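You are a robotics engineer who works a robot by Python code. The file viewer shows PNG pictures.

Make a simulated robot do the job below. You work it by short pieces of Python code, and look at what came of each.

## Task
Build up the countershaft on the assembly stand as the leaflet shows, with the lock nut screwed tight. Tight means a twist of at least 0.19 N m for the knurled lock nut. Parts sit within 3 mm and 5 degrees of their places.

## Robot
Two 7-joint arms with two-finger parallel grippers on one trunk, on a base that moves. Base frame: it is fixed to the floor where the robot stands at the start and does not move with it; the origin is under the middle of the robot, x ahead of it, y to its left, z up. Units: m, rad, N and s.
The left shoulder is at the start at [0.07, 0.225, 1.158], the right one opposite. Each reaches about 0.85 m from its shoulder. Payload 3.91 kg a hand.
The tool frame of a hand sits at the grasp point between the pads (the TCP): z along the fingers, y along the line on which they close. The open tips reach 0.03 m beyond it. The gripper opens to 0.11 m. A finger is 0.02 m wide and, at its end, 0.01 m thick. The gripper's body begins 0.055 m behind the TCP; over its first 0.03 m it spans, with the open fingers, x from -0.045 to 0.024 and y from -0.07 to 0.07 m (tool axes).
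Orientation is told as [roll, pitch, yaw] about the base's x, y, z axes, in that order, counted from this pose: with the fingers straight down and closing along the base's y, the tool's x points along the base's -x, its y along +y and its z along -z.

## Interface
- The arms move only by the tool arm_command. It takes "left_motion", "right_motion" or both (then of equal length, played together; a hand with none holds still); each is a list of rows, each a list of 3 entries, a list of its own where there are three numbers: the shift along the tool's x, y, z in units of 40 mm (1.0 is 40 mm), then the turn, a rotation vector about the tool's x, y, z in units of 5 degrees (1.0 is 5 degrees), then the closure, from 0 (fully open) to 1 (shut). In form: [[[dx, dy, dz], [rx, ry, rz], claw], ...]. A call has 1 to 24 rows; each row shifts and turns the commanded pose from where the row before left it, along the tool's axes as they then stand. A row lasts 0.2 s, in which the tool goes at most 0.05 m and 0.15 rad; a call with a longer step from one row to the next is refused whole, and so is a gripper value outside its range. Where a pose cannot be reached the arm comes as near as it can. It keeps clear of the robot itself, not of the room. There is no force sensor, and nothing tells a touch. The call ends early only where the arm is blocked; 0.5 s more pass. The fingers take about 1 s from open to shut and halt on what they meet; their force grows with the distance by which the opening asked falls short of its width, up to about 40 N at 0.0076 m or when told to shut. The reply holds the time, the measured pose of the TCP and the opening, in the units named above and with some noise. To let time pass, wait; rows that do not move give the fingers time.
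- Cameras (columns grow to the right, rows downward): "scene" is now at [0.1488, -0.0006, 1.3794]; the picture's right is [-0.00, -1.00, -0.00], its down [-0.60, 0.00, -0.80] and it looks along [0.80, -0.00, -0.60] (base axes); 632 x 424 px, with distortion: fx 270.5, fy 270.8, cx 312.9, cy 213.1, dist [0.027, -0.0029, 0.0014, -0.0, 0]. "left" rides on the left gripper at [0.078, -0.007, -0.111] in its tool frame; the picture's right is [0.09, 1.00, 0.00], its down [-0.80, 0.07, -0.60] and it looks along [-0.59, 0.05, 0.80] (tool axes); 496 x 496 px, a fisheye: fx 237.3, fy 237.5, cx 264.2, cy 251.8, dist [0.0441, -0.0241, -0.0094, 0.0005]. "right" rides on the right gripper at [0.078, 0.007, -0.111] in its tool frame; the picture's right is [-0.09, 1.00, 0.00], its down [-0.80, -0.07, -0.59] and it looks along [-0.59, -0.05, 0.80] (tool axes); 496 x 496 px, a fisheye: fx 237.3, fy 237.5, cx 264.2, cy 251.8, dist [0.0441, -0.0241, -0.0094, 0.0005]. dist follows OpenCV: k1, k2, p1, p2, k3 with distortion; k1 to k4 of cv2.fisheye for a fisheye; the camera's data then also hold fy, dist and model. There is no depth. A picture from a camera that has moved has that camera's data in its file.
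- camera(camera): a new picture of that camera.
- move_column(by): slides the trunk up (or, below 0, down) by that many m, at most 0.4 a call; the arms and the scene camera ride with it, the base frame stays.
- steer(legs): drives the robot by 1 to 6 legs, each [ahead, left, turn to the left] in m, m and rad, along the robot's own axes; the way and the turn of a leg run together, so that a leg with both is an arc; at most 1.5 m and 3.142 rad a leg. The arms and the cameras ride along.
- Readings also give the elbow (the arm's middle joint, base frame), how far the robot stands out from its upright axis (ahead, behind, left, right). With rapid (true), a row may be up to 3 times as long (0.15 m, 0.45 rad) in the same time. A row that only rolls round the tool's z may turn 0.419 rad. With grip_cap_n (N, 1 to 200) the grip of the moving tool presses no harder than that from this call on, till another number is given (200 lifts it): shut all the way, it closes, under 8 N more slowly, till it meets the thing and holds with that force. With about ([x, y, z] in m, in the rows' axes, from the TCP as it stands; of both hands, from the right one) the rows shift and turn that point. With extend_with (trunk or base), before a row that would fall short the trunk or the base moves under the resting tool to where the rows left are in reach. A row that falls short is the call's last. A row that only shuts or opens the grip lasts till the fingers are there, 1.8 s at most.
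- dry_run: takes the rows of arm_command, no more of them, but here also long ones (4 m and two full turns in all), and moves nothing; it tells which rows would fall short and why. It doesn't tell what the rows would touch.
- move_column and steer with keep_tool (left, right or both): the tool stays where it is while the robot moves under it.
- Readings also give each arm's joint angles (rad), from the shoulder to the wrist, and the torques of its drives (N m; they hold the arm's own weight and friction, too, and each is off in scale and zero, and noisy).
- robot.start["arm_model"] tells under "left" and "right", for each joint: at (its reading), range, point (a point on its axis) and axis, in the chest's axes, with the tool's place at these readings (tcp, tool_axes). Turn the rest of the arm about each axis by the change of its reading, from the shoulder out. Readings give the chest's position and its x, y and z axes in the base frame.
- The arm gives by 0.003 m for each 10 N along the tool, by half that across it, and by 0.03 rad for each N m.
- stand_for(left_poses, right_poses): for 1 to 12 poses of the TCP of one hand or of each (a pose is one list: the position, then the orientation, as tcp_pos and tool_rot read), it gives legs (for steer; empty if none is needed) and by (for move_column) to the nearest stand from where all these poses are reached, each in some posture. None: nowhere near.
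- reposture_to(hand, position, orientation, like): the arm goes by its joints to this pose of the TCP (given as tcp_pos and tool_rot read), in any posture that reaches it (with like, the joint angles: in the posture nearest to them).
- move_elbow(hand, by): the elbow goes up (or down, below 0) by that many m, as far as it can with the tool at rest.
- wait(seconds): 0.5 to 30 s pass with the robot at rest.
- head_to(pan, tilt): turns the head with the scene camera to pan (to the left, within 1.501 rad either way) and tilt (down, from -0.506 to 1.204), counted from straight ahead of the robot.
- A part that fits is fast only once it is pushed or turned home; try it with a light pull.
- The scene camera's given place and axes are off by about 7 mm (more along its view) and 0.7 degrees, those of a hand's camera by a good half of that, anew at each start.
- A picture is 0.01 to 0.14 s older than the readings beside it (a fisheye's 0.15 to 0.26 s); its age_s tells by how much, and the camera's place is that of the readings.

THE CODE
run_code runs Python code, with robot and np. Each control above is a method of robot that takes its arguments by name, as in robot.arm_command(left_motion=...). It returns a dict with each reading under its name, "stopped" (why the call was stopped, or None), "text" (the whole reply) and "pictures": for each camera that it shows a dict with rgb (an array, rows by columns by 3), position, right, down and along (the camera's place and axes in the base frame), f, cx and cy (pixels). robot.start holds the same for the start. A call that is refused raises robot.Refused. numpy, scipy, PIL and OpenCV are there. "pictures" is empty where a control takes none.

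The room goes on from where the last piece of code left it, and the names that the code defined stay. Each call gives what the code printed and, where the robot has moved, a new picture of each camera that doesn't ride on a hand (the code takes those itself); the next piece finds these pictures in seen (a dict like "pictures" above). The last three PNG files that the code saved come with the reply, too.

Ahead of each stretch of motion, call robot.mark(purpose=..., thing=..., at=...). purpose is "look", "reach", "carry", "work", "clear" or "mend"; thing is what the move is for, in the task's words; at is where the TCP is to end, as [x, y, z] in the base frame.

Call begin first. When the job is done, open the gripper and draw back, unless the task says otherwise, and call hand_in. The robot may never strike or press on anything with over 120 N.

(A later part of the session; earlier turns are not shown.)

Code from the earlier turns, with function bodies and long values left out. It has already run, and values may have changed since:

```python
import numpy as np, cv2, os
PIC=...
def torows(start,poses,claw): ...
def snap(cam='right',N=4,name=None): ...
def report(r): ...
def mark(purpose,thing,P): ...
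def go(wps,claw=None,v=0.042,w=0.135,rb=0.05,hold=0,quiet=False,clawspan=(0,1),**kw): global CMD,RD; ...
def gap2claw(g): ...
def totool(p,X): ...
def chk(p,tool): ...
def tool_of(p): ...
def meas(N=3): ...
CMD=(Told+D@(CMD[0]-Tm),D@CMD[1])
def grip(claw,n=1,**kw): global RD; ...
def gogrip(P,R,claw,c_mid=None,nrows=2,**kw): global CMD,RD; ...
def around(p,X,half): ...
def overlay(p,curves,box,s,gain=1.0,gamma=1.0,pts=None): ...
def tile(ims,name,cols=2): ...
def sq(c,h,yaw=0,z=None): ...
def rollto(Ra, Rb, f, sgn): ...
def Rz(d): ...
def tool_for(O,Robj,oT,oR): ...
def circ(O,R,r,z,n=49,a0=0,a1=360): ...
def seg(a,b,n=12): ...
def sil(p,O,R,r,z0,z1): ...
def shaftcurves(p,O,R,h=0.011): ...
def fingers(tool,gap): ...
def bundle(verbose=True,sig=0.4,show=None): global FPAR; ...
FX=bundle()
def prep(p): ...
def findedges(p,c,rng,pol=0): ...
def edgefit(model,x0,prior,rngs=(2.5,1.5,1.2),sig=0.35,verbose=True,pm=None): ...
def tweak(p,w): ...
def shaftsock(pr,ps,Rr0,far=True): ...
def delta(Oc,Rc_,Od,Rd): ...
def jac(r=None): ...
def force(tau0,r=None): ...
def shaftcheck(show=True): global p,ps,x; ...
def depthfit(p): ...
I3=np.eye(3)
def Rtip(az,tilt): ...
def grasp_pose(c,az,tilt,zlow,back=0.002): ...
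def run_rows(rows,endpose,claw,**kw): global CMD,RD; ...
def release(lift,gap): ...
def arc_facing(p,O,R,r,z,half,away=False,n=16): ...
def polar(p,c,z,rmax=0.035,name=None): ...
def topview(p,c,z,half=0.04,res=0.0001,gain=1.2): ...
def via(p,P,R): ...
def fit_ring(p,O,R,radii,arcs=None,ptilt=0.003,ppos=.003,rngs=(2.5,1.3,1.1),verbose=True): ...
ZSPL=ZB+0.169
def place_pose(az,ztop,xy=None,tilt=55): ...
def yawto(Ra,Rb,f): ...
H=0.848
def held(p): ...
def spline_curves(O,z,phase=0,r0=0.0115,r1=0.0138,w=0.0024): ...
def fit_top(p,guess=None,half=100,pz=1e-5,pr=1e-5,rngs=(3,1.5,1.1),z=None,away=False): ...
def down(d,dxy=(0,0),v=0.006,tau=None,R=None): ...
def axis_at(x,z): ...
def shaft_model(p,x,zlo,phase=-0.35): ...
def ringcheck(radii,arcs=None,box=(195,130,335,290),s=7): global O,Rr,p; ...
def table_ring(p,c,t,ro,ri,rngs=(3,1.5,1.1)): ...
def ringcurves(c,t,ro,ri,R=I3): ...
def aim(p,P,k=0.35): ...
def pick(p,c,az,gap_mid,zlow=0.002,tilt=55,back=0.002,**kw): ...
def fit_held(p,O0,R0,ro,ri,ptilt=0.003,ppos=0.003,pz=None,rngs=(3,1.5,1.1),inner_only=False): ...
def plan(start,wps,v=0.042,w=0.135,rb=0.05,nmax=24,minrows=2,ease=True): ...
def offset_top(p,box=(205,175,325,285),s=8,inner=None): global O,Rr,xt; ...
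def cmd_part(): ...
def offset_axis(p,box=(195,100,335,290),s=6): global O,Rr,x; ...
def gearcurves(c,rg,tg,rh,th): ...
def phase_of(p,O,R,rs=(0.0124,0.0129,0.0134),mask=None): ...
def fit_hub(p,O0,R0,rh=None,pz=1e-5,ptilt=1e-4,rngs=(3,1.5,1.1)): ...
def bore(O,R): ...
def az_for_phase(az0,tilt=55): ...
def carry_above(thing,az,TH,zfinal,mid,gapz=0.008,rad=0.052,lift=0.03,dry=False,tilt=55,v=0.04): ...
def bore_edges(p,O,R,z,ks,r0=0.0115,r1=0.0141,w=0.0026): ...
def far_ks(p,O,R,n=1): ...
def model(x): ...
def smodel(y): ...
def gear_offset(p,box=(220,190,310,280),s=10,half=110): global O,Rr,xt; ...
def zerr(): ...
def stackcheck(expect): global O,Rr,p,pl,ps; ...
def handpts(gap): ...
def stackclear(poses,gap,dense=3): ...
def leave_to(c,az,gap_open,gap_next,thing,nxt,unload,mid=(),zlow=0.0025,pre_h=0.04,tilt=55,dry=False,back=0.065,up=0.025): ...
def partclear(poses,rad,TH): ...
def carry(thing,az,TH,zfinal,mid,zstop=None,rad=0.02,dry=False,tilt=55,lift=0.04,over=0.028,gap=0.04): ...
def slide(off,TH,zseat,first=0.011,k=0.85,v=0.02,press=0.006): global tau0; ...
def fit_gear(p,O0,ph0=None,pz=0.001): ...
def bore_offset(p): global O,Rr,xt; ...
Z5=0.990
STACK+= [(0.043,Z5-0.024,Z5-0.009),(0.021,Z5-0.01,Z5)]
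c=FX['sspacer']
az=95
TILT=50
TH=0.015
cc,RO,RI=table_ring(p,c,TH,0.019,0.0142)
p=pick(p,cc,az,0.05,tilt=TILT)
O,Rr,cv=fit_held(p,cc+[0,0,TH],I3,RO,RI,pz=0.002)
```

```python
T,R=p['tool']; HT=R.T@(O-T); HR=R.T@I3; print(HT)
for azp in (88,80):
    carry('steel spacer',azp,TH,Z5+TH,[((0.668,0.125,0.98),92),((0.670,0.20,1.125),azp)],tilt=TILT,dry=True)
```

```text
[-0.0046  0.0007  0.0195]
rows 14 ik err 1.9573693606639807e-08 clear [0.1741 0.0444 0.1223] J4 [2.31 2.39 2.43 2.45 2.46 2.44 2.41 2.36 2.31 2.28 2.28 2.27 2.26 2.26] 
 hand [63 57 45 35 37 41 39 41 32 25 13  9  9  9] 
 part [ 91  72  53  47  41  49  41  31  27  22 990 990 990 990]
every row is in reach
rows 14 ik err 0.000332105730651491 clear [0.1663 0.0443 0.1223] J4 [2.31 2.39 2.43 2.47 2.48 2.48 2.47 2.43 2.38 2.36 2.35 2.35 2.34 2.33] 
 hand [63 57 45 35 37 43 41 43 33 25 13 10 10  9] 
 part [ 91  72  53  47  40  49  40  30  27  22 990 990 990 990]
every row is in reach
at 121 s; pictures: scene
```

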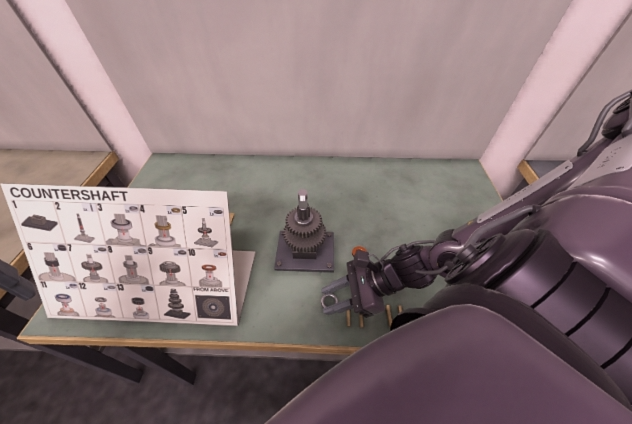

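```python
p=carry('steel spacer',92,TH,Z5+TH,[((0.668,0.125,0.98),95),((0.668,0.20,1.125),92)],tilt=TILT,zstop=ZSPL+0.005)
if p is not None: off=offset_top(p)
```

```text
rows 14 ik err 1.8193071836601537e-08 clear [0.1777 0.0448 0.1222] J4 [2.31 2.38 2.41 2.43 2.43 2.41 2.38 2.33 2.27 2.24 2.24 2.23 2.22 2.22] 
 hand [63 57 45 36 37 40 37 40 32 26 13  9  9  9] 
 part [ 91  72  54  48  41  48  40  31  27  22 990 990 990 990]
every row is in reach
t 124.2 stop None T [0.6058 0.2291 1.0686] z [-0.7693 -0.036  -0.6378] y [-0.0388  0.9992 -0.0096] gap 0.0366 
 q [0.291, 2.084, -0.717, 2.232, -0.094, 0.422, -1.7] tau [6.91, 10.27, 6.27, -0.83, 1.61, -0.18, 0.11] elbow [1.0088 0.0743 1.393 ] chest z 1.2559
 rows 14 err mm [-2.  -0.1  2.3] deg [-0.33  0.12  0.22]
r_60 true T [0.6055 0.2309 1.0673] vs cmd mm [-2.4  1.7  1. ] deg [-0.28  0.07  0.3 ]
res -0.04/0.32(21)
top [0.5958 0.2298 1.0681 0.0098] part top z 1.0513039695424413 axis [0.0013 0.0049 1.    ] part-shaft mm [-2.4213  1.1625]
at 124 s; pictures: scene, a.png
```

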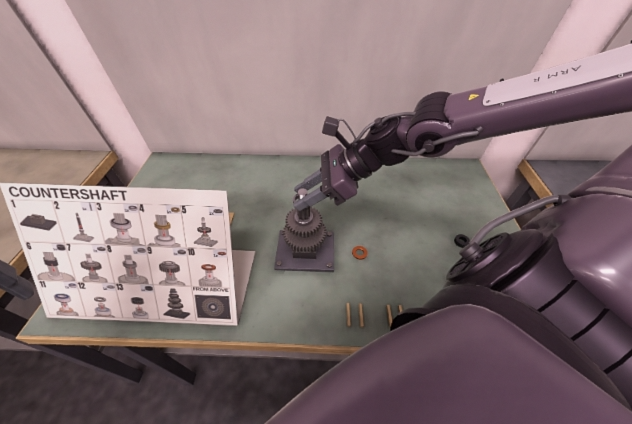

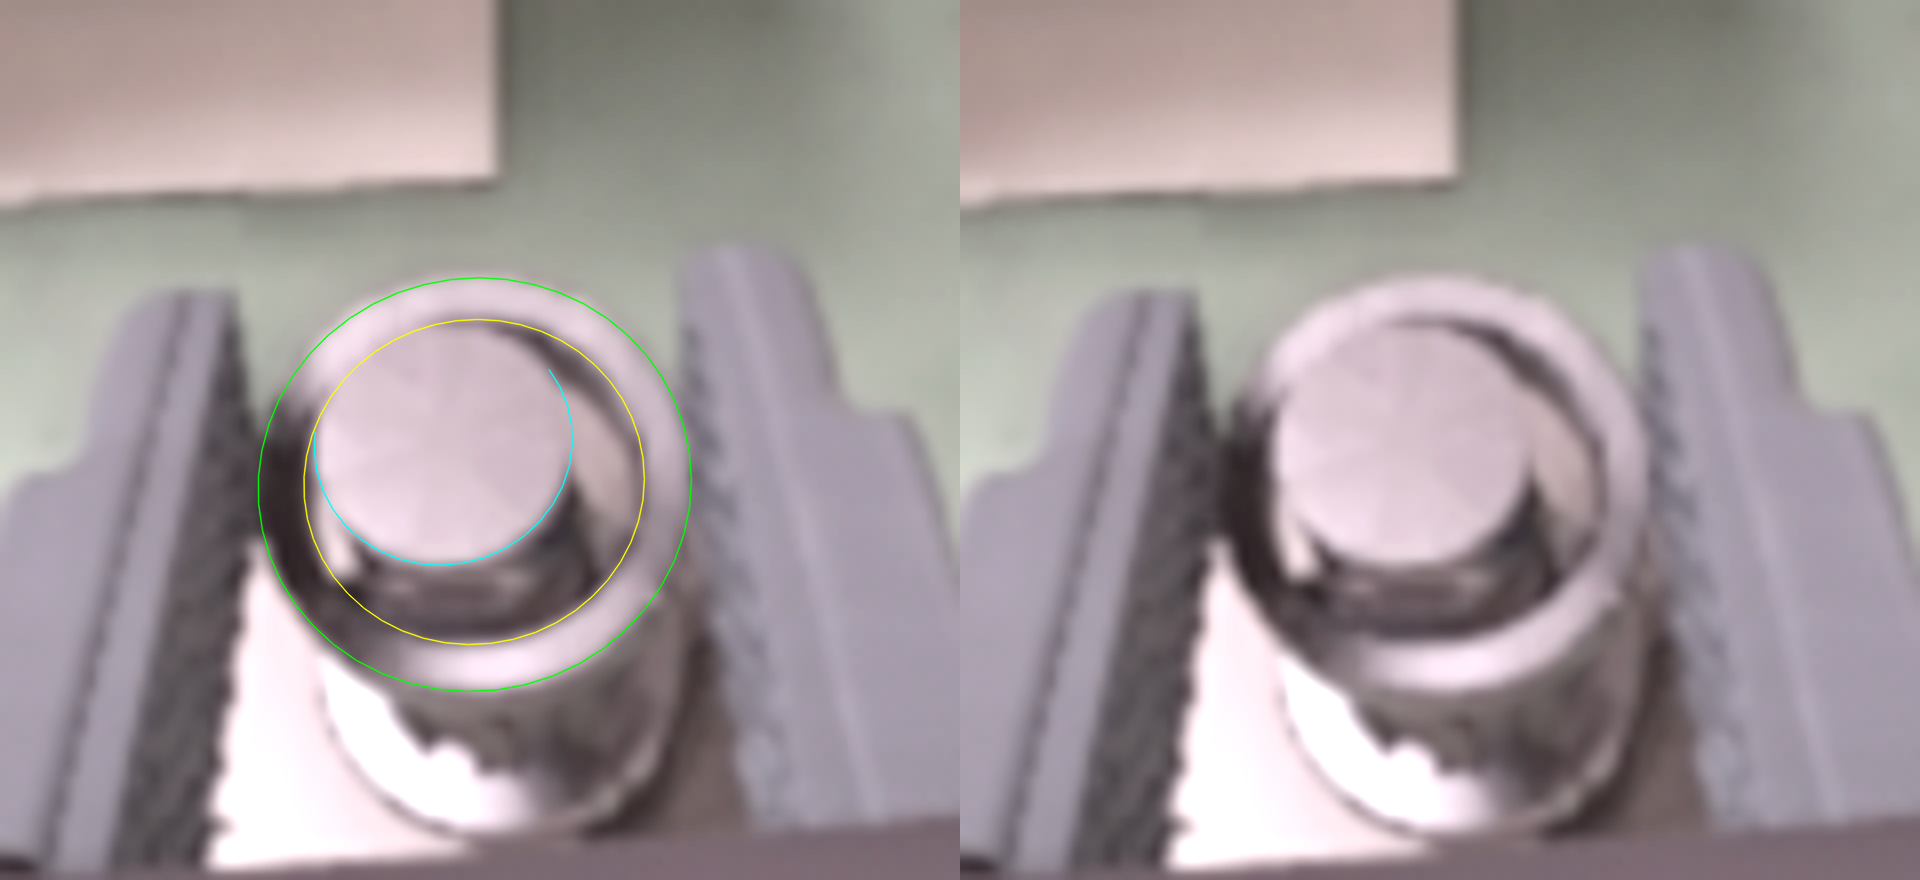

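```python
ok=slide(off,TH,Z5,first=0.013); print(ok)
stackcheck(Z5+TH)
```

```text
t 125.7 stop None T [0.609  0.2275 1.0571] z [-0.7708 -0.0308 -0.6364] y [-0.0405  0.9992  0.0006] gap 0.0366 
 q [0.276, 2.068, -0.737, 2.231, -0.079, 0.401, -1.731] tau [2.96, 8.16, 3.44, -0.28, 0.2, -0.32, 0.1] elbow [1.0084 0.0813 1.388 ] chest z 1.2559
 rows 6 err mm [-1.  -0.8  3.8] deg [0.25 0.25 0.32]
 lag mm 1.5 F [ 4.7 -1.8 12.8  0.2 -0.2 -0.3]
RESISTS
False
r_61 true T [0.6078 0.2269 1.0555] vs cmd mm [-2.1 -1.3  2.2] deg [0.23 0.32 0.23]
part top [0.5956 0.2271 1.0395] expected 1.005
at 126 s; pictures: scene, a.png
```

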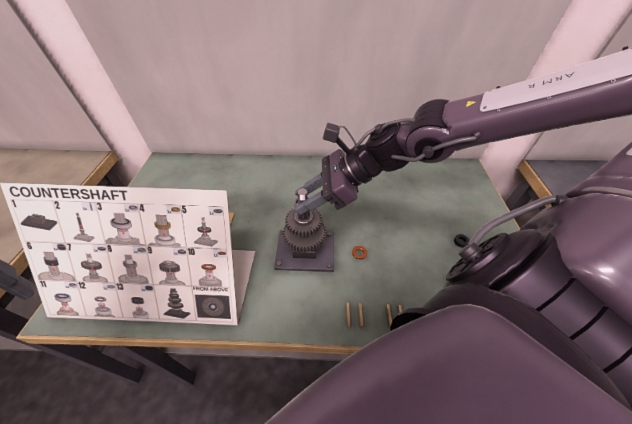

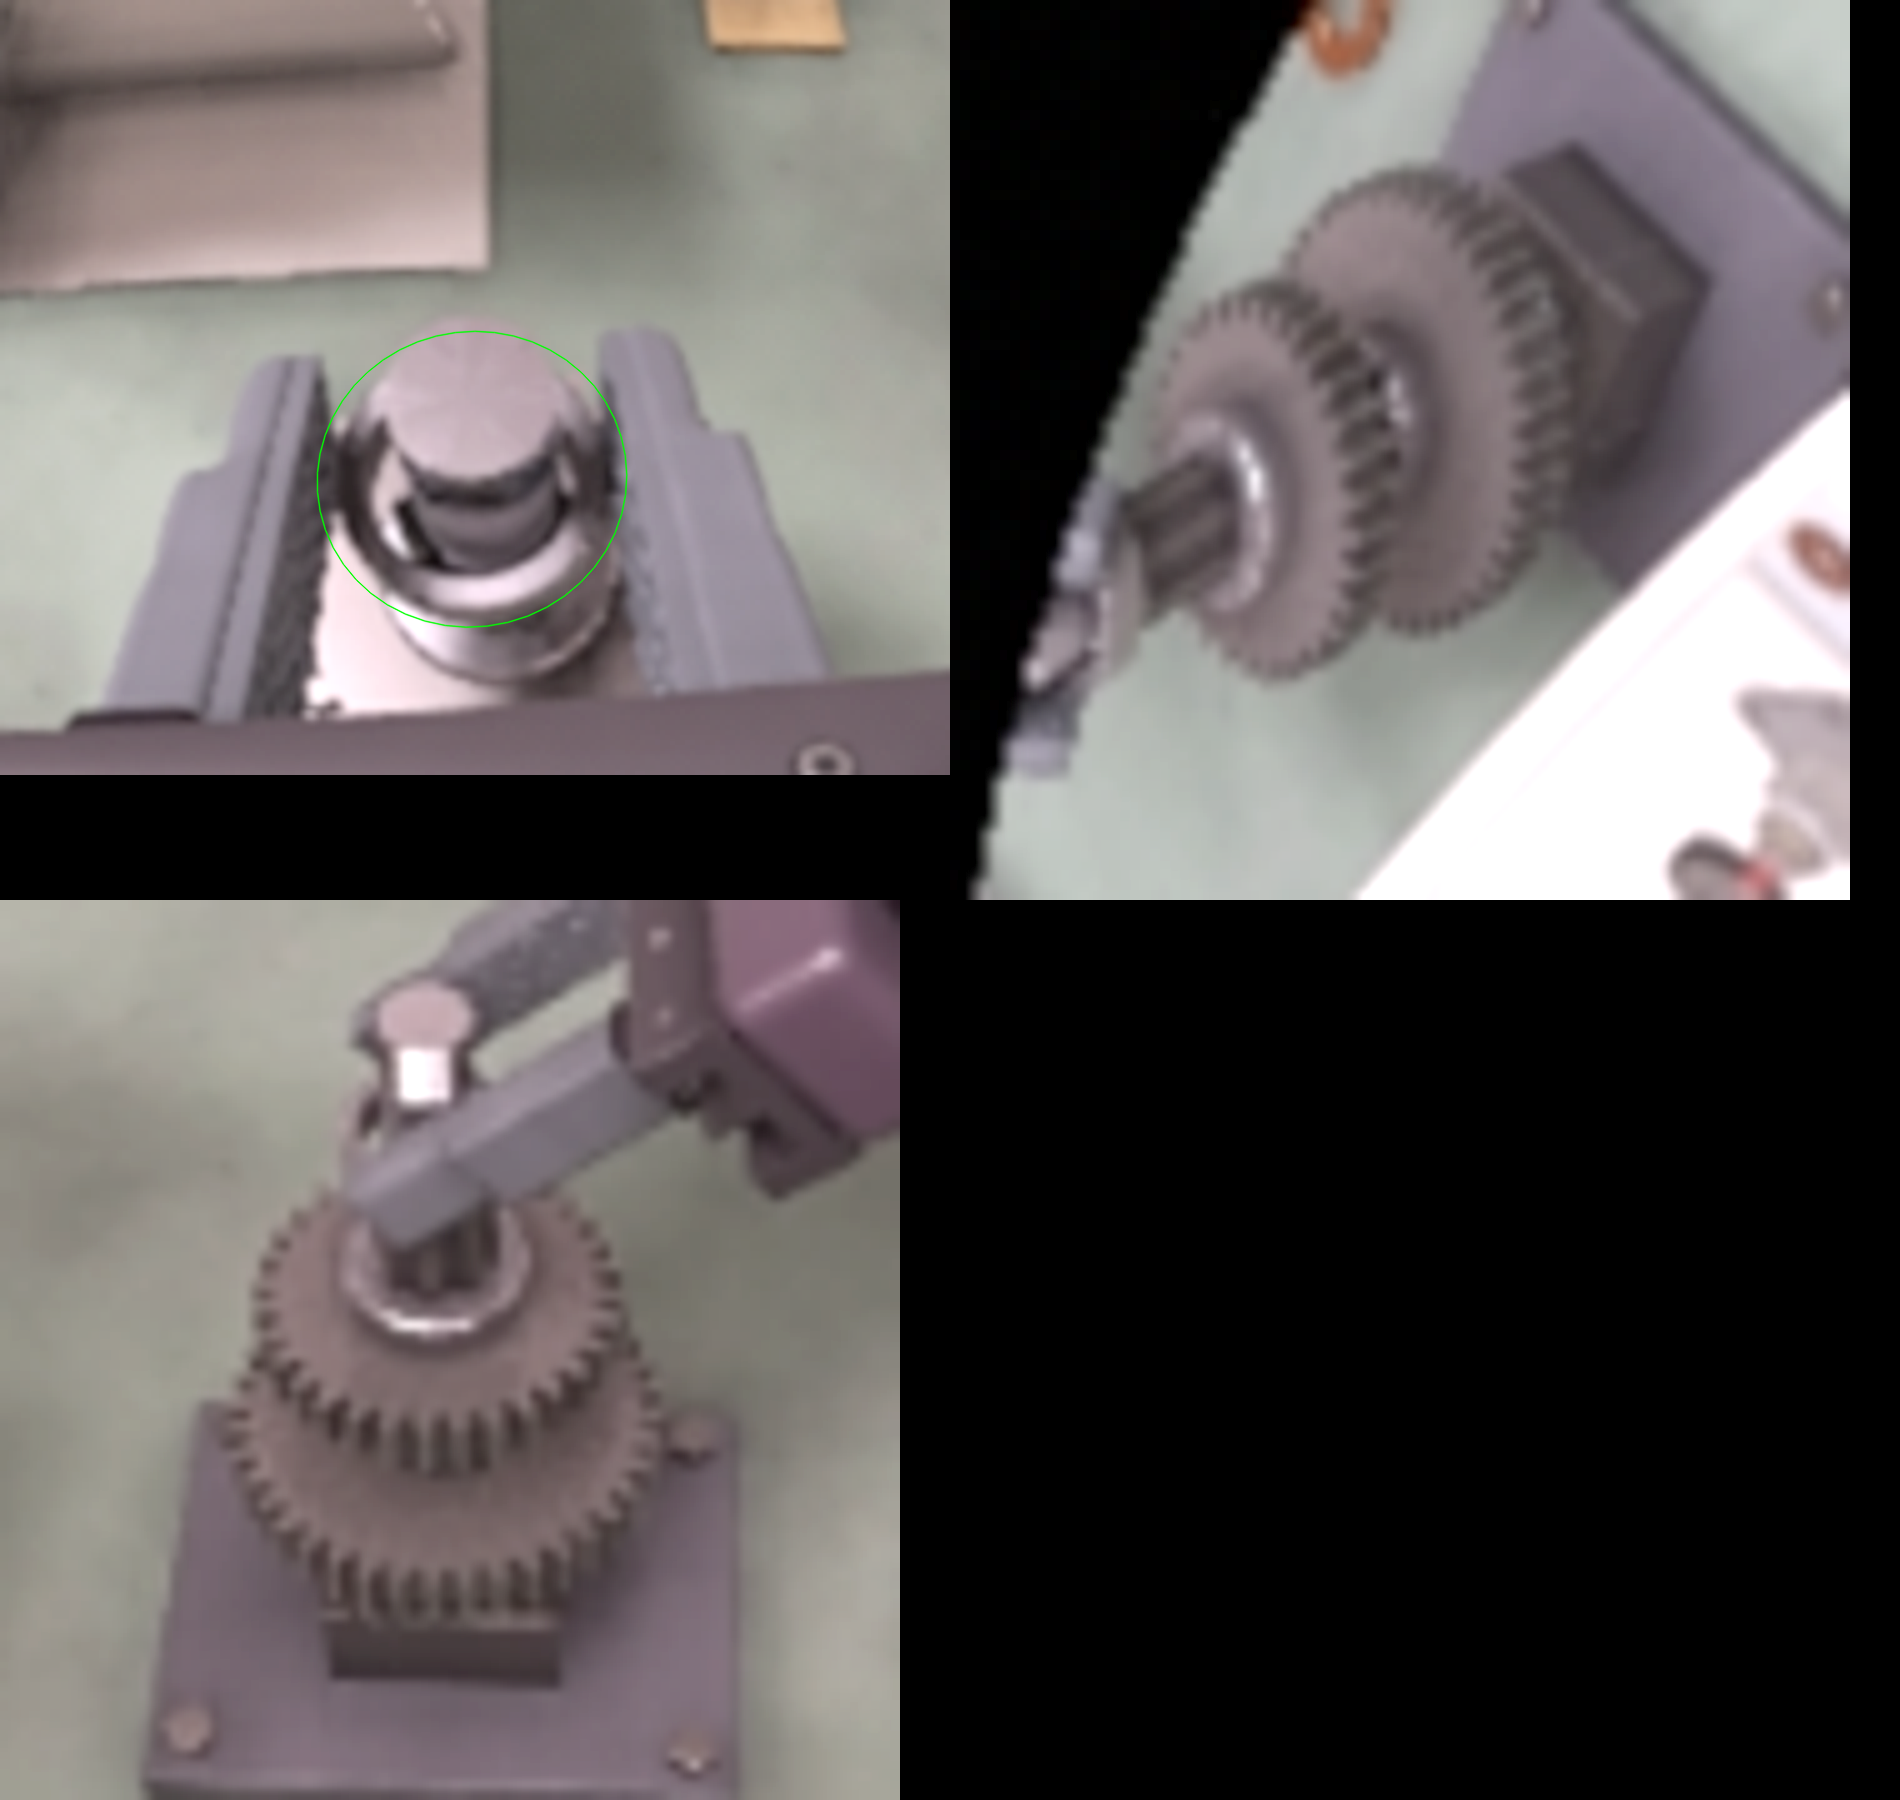

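```python
p=meas(6)
O0,R0=held(p)
O,Rr,cv=fit_held(p,O0,R0,RO,RI,pz=0.001,ptilt=0.03,rngs=(1.5,1.1)); print('held',O0,R0[:,2],'fit',O,Rr[:,2])
xt,ct=fit_top(p,half=110,pr=0.001); print('top',xt,'part-shaft',(O0[:2]-xt[:2])*1e3)
box=(215,185,315,290)
tile([overlay(p,[circ(O0,R0,RO,0),circ(O0,R0,RI,0),ct,circ(np.r_[xt[:2],ZSPL],I3,0.0137,0),circ(np.r_[xt[:2],ZSPL],I3,0.010,0)],box,9,1.2,0.75),overlay(p,[],box,9,1.3,0.7)],'a.png')
```

```text
r_64 true T [0.6078 0.2269 1.0555] vs cmd mm [-2.1 -1.3  2.2] deg [0.23 0.32 0.23]
res -0.04/0.32(22) -0.13/0.54(10) 0.04/0.29(16) 0.41/0.48(6)
held [0.5956 0.2271 1.0395] [ 0.0056 -0.0041  1.    ] fit [0.5957 0.227  1.04  ] [ 0.0207 -0.0025  0.9998]
res 0.01/0.41(21)
top [0.5954 0.229  1.0681 0.0103] part-shaft [ 0.2544 -1.858 ]
at 126 s; pictures: a.png
```

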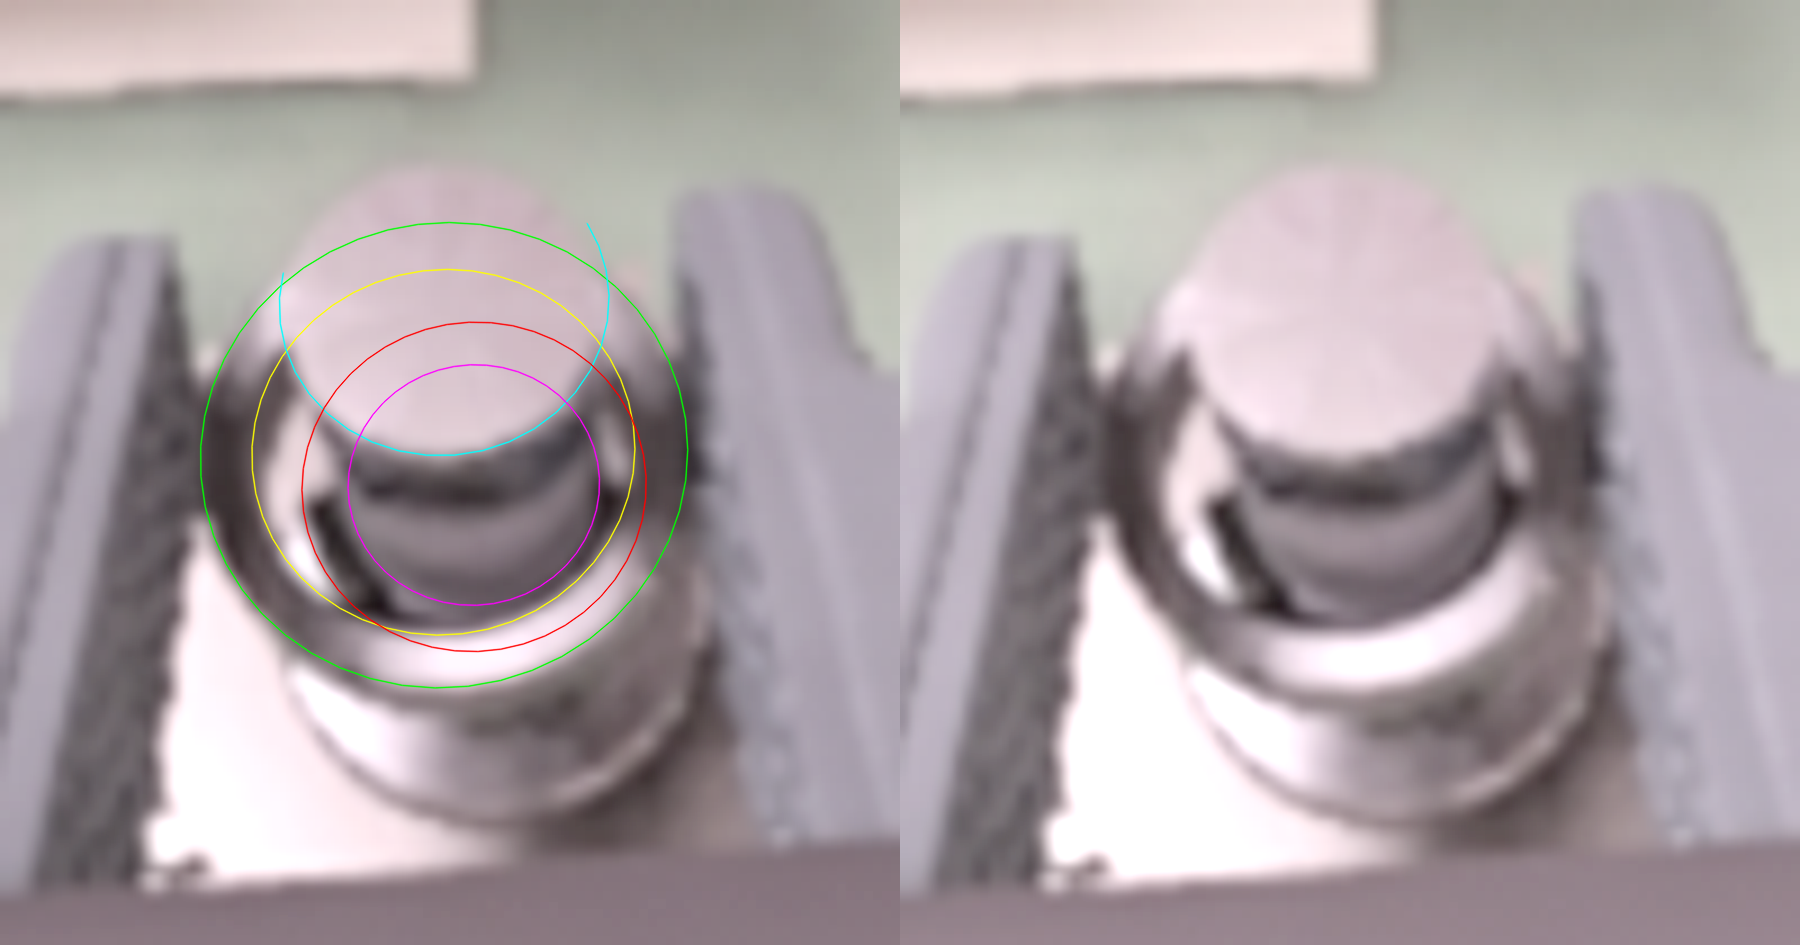

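```python
mark('mend','steel spacer',CMD[0]+[0,0.0013,0.003])
e=(CMD[0]+[-0.0003,0.0013,0.003],CMD[1]); run_rows(torows(CMD,[e],1.0),e,1.0)
p=meas(5); off=offset_top(p,box=(215,185,315,290),s=9)
```

```text
t 126.4 stop None T [0.607  0.2282 1.0584] z [-0.77   -0.0336 -0.6371] y [-0.0394  0.9992 -0.0051] gap 0.0366 
 q [0.278, 2.068, -0.735, 2.229, -0.082, 0.41, -1.726] tau [5.86, 9.65, 5.16, -1.24, 1.03, -0.18, 0.06] elbow [1.0113 0.0782 1.385 ] chest z 1.2557
 rows 1 err mm [-2.6 -1.3  2.1] deg [-0.08  0.19  0.26]
r_65 true T [0.6085 0.229  1.0567] vs cmd mm [-1.1 -0.5  0.3] deg [-0.15  0.14  0.35]
res 0.01/0.30(23)
top [0.5965 0.2303 1.0681 0.01  ] part top z 1.040638246440501 axis [0.0025 0.0026 1.    ] part-shaft mm [-0.0633 -1.2321]
at 126 s; pictures: scene, a.png
```

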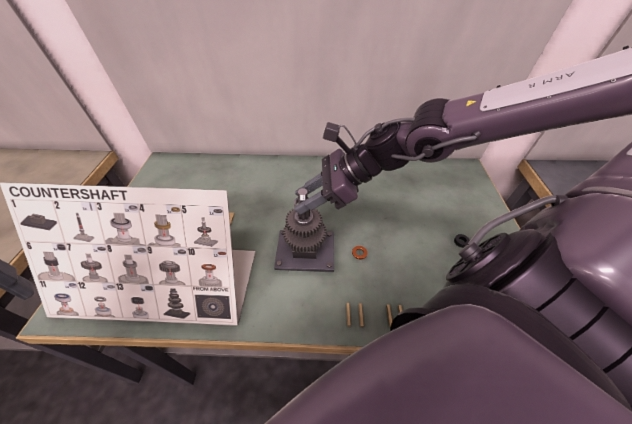

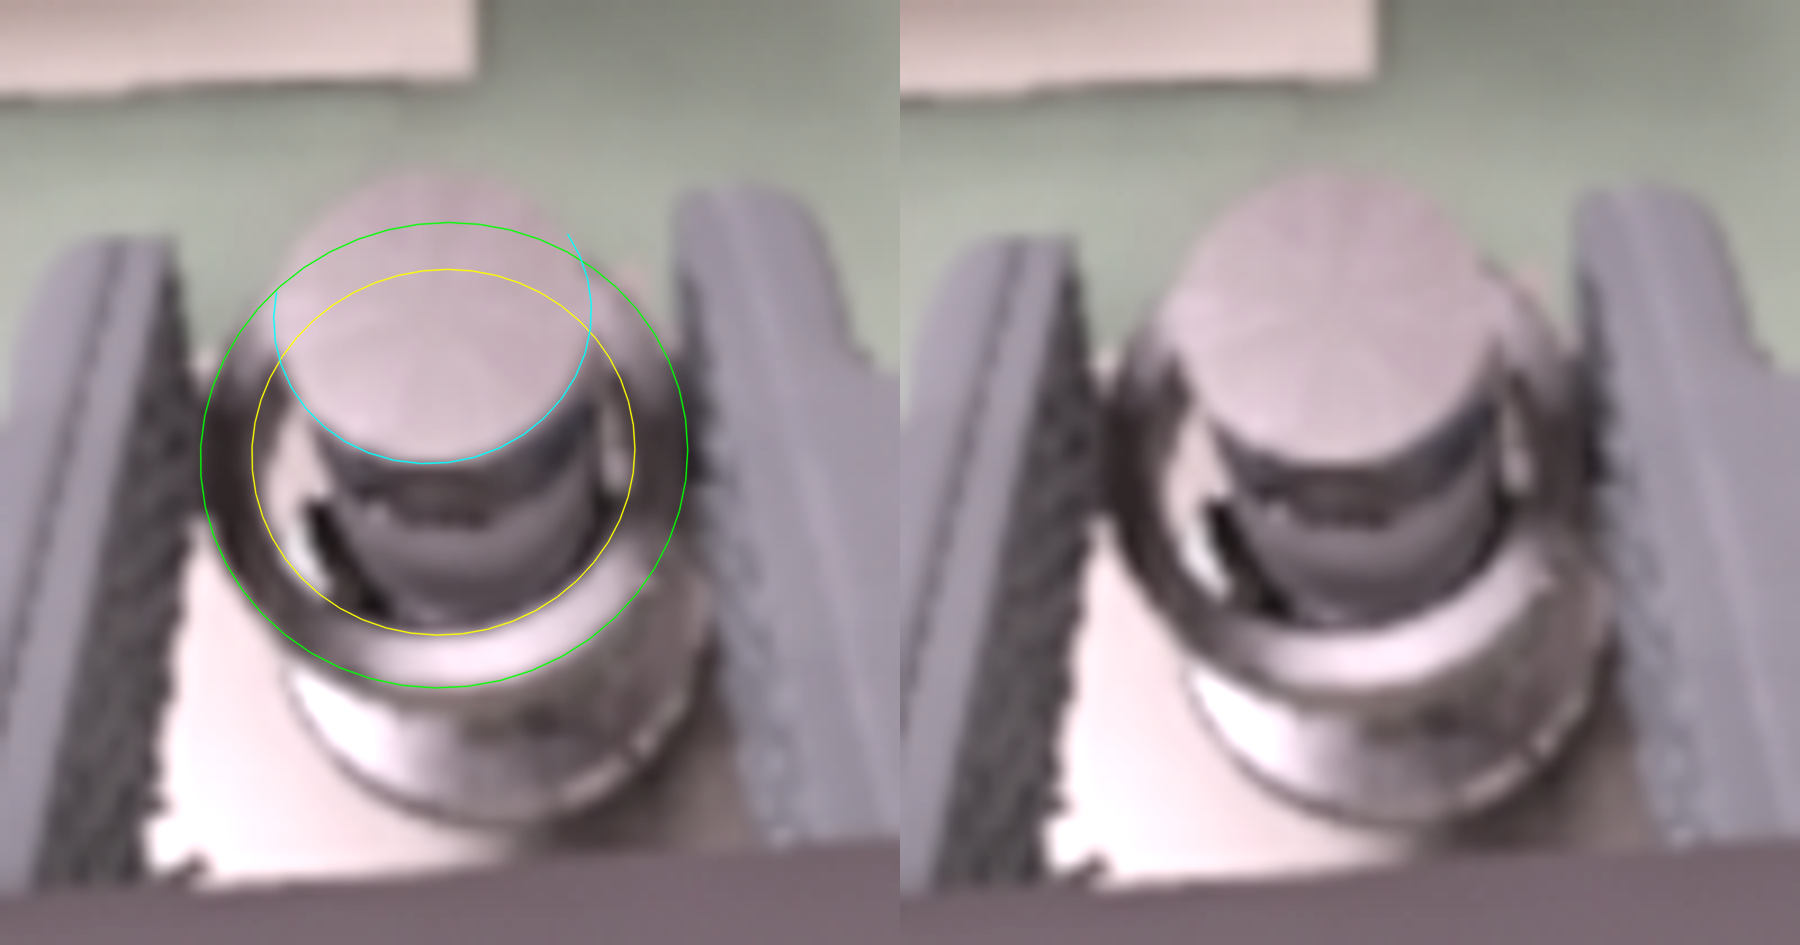

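```python
mark('carry','steel spacer',CMD[0]-[0,0,0.035])
ok=slide(off,TH,Z5,first=0.008,k=0.9); print(ok)
if ok: stackcheck(Z5+TH)
else: p=meas(5); off=offset_top(p,box=(215,175,315,290),s=9)
```

```text
t 127.4 stop None T [0.6084 0.2302 1.0492] z [-0.7693 -0.0355 -0.6379] y [-0.0393  0.9992 -0.0083] gap 0.0366 
 q [0.26, 2.049, -0.733, 2.215, -0.086, 0.403, -1.742] tau [6.23, 9.38, 6.39, -1.62, 1.63, -0.34, 0.01] elbow [1.0067 0.0827 1.3836] chest z 1.2558
 rows 4 err mm [-1.3 -0.4  0.9] deg [-0.26  0.12  0.25]
 lag mm -1.2 F [ 3.4 -1.9 -0.4  0.   0.1 -0.1]
t 128.2 stop None T [0.6101 0.2306 1.026 ] z [-0.768  -0.0359 -0.6394] y [-0.0388  0.9992 -0.0096] gap 0.0366 
 q [0.215, 1.993, -0.747, 2.192, -0.079, 0.372, -1.798] tau [6.74, 10.29, 6.36, -1.12, 1.53, -0.47, 0.04] elbow [1.0083 0.0936 1.3696] chest z 1.2558
 rows 3 err mm [ 0.4 -0.   1. ] deg [-0.33  0.01  0.22]
 lag mm 0.1 F [-2.4  2.3 -2.7 -0.3  0.2  0.4]
t 129.3 stop None T [0.6092 0.2294 1.0232] z [-0.7765 -0.0299 -0.6294] y [-0.038   0.9993 -0.0006] gap 0.0366 
 q [0.204, 1.977, -0.752, 2.182, -0.066, 0.367, -1.813] tau [1.67, 9.09, 1.02, -0.3, -1.4, -0.98, 0.0] elbow [1.009  0.0949 1.3665] chest z 1.257
 rows 4 err mm [-0.5 -1.2  8.2] deg [0.16 0.77 0.18]
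 lag mm 7.2 F [-0.4  2.2 14.6 -0.2  0.   0.2]
True
r_66 true T [0.6092 0.2296 1.0229] vs cmd mm [-0.5 -1.1  7.9] deg [0.1  0.79 0.27]
part top [0.5969 0.2297 1.0071] expected 1.005
at 129 s; pictures: scene, a.png
```

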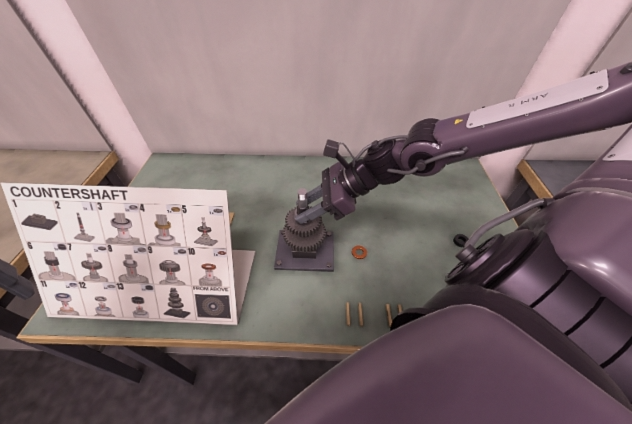

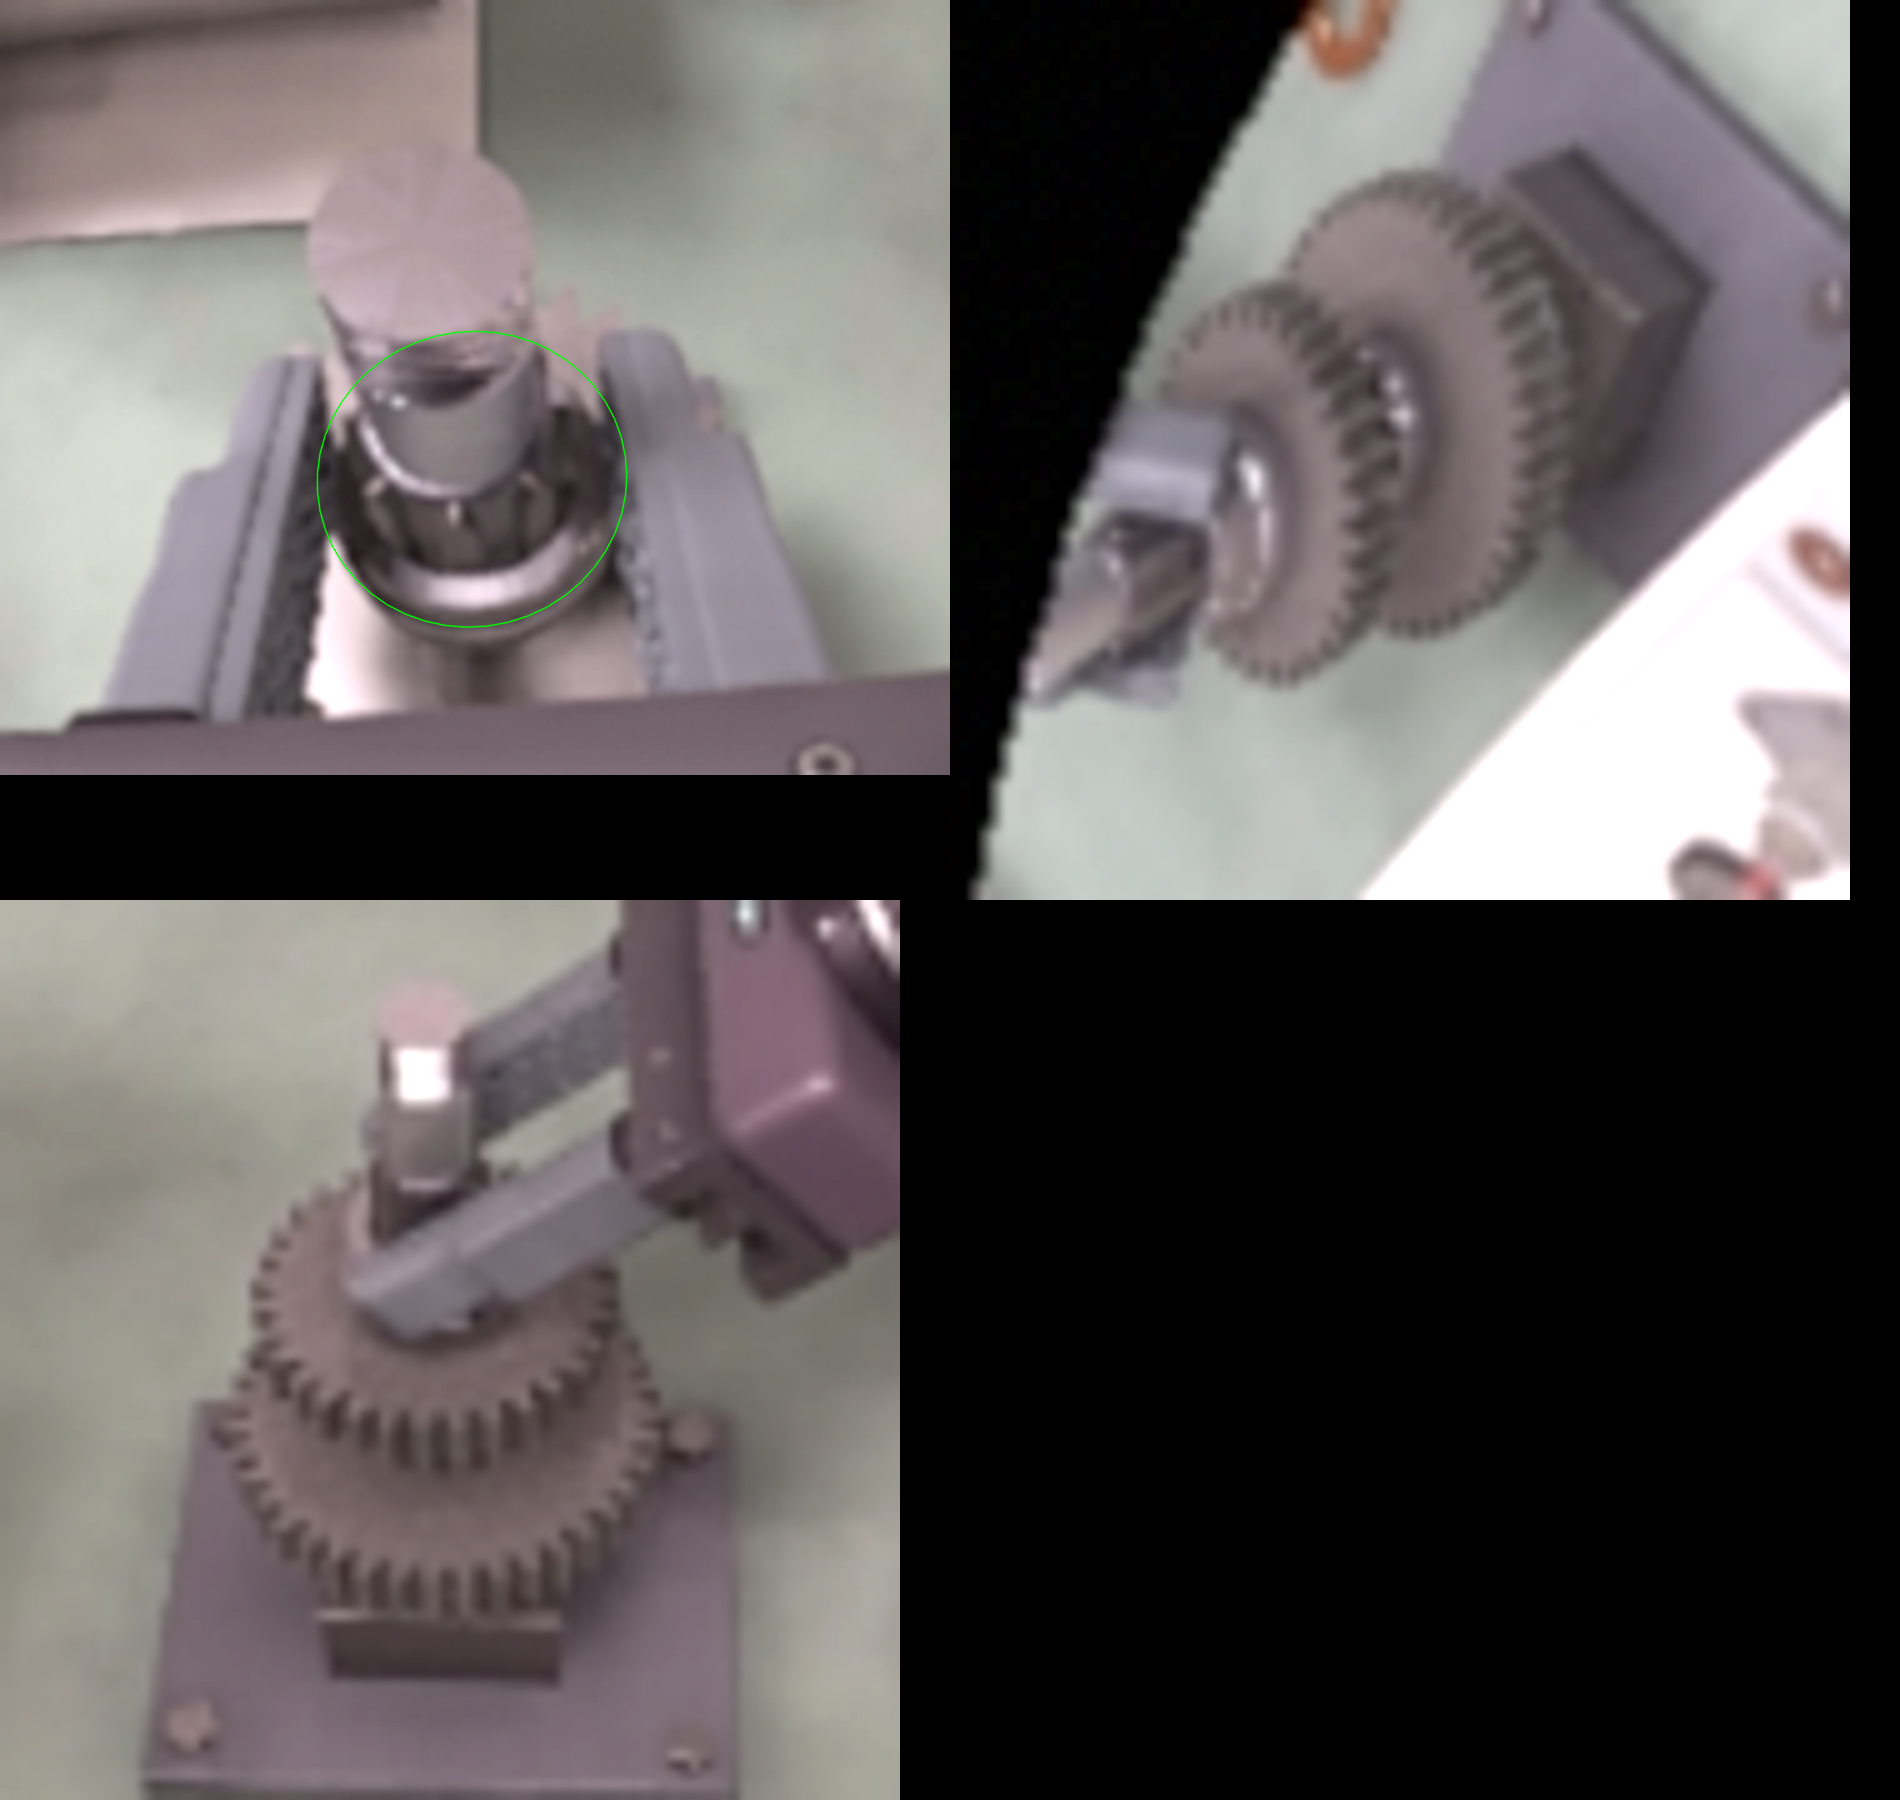

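```python
Z6=1.005
STACK+= [(0.019,Z5,Z6)]
c=np.array([1.125,0.155])
for az,tilt in [(0,45),(20,45),(40,45),(60,45),(40,50),(60,50),(75,45),(40,35),(60,35)]:
    print('---',az,tilt)
    leave_to(c,az,0.056,0.070,'steel spacer','small gear',0.007,mid=[((0.90,0.24,1.03),0.45)],tilt=tilt,zlow=0.015,dry=True)
p1=PIC['r1']; cc=np.r_[c,H]
tile([overlay(p1,[],(0,0,496,496),2,1.1,0.9),overlay(p1,gearcurves(cc,0.032,0.014,0.021,0.024),around(p1,cc,40),10,1.1,0.9)],'a.png')
```

```text
--- 0 45
rows 15 ik err 2.1456476505958924e-06 clear leaflet/shaft/table [0.1878 0.0548 0.1287] stack mm [ 16  24  48  74 100 130 163 197 230 259 289 322 356 390 412 411] end q [ 1.1018  2.5228 -2.5356  1.9102  0.4874  0.0694 -1.5673]
every row is in reach
--- 20 45
rows 15 ik err 1.7238389139132603e-08 clear leaflet/shaft/table [0.1877 0.0547 0.1287] stack mm [ 16  24  48  74 101 132 165 199 233 262 293 326 361 397 427 436] end q [ 1.1434  2.5018 -2.5252  1.7366  0.4475  0.4314 -1.752 ]
every row is in reach
--- 40 45
rows 15 ik err 1.6417477130034265e-08 clear leaflet/shaft/table [0.1878 0.0548 0.1287] stack mm [ 16  24  48  75 104 136 171 206 240 270 302 336 371 406 436 443] end q [ 1.1699  2.4055 -2.5314  1.5424  0.4421  0.7509 -1.9048]
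every row is in reach
--- 60 45
rows 15 ik err 2.941837767966002e-08 clear leaflet/shaft/table [0.1879 0.0549 0.1287] stack mm [ 16  24  48  77 106 140 176 213 247 279 312 347 382 419 449 454] end q [ 1.2069  2.29   -2.533   1.3524  0.3806  1.0382 -2.1043]
every row is in reach
--- 40 50
rows 15 ik err 1.6611983282768117e-08 clear leaflet/shaft/table [0.188  0.0549 0.1152] stack mm [ 16  24  48  76 104 137 172 207 241 272 304 337 372 408 438 444] end q [ 1.2991  2.4805 -2.5341  1.495   0.3735  0.8393 -1.9768]
every row is in reach
--- 60 50
rows 15 ik err 3.1973992268045287e-08 clear leaflet/shaft/table [0.188  0.055  0.1152] stack mm [ 16  25  49  77 107 141 178 214 248 281 314 349 384 421 451 455] end q [ 1.3431  2.3444 -2.5339  1.2878  0.2622  1.1422 -2.1948]
every row is in reach
--- 75 45
rows 15 ik err 5.911942812756118e-08 clear leaflet/shaft/table [0.1879 0.0549 0.1287] stack mm [ 16  24  49  77 108 143 180 217 253 286 320 356 392 429 460 464] end q [ 1.219   2.1855 -2.5343  1.2249  0.2884  1.2204 -2.3063]
every row is in reach
--- 40 35
rows 15 ik err 2.763186870531863e-08 clear leaflet/shaft/table [0.1876 0.0546 0.152 ] stack mm [ 16  24  48  74 102 135 169 204 237 268 300 333 368 403 433 441] end q [ 0.8695  2.2614 -2.4505  1.6269  0.5317  0.5883 -1.7738]
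every row is in reach
--- 60 35
rows 15 ik err 4.1171931658659974e-08 clear leaflet/shaft/table [0.1876 0.0546 0.152 ] stack mm [ 16  24  48  76 104 138 174 210 244 276 309 344 379 415 445 452] end q [ 0.8847  2.1811 -2.4468  1.4749  0.5163  0.8317 -1.9874]
every row is in reach
at 129 s; pictures: scene, a.png
```

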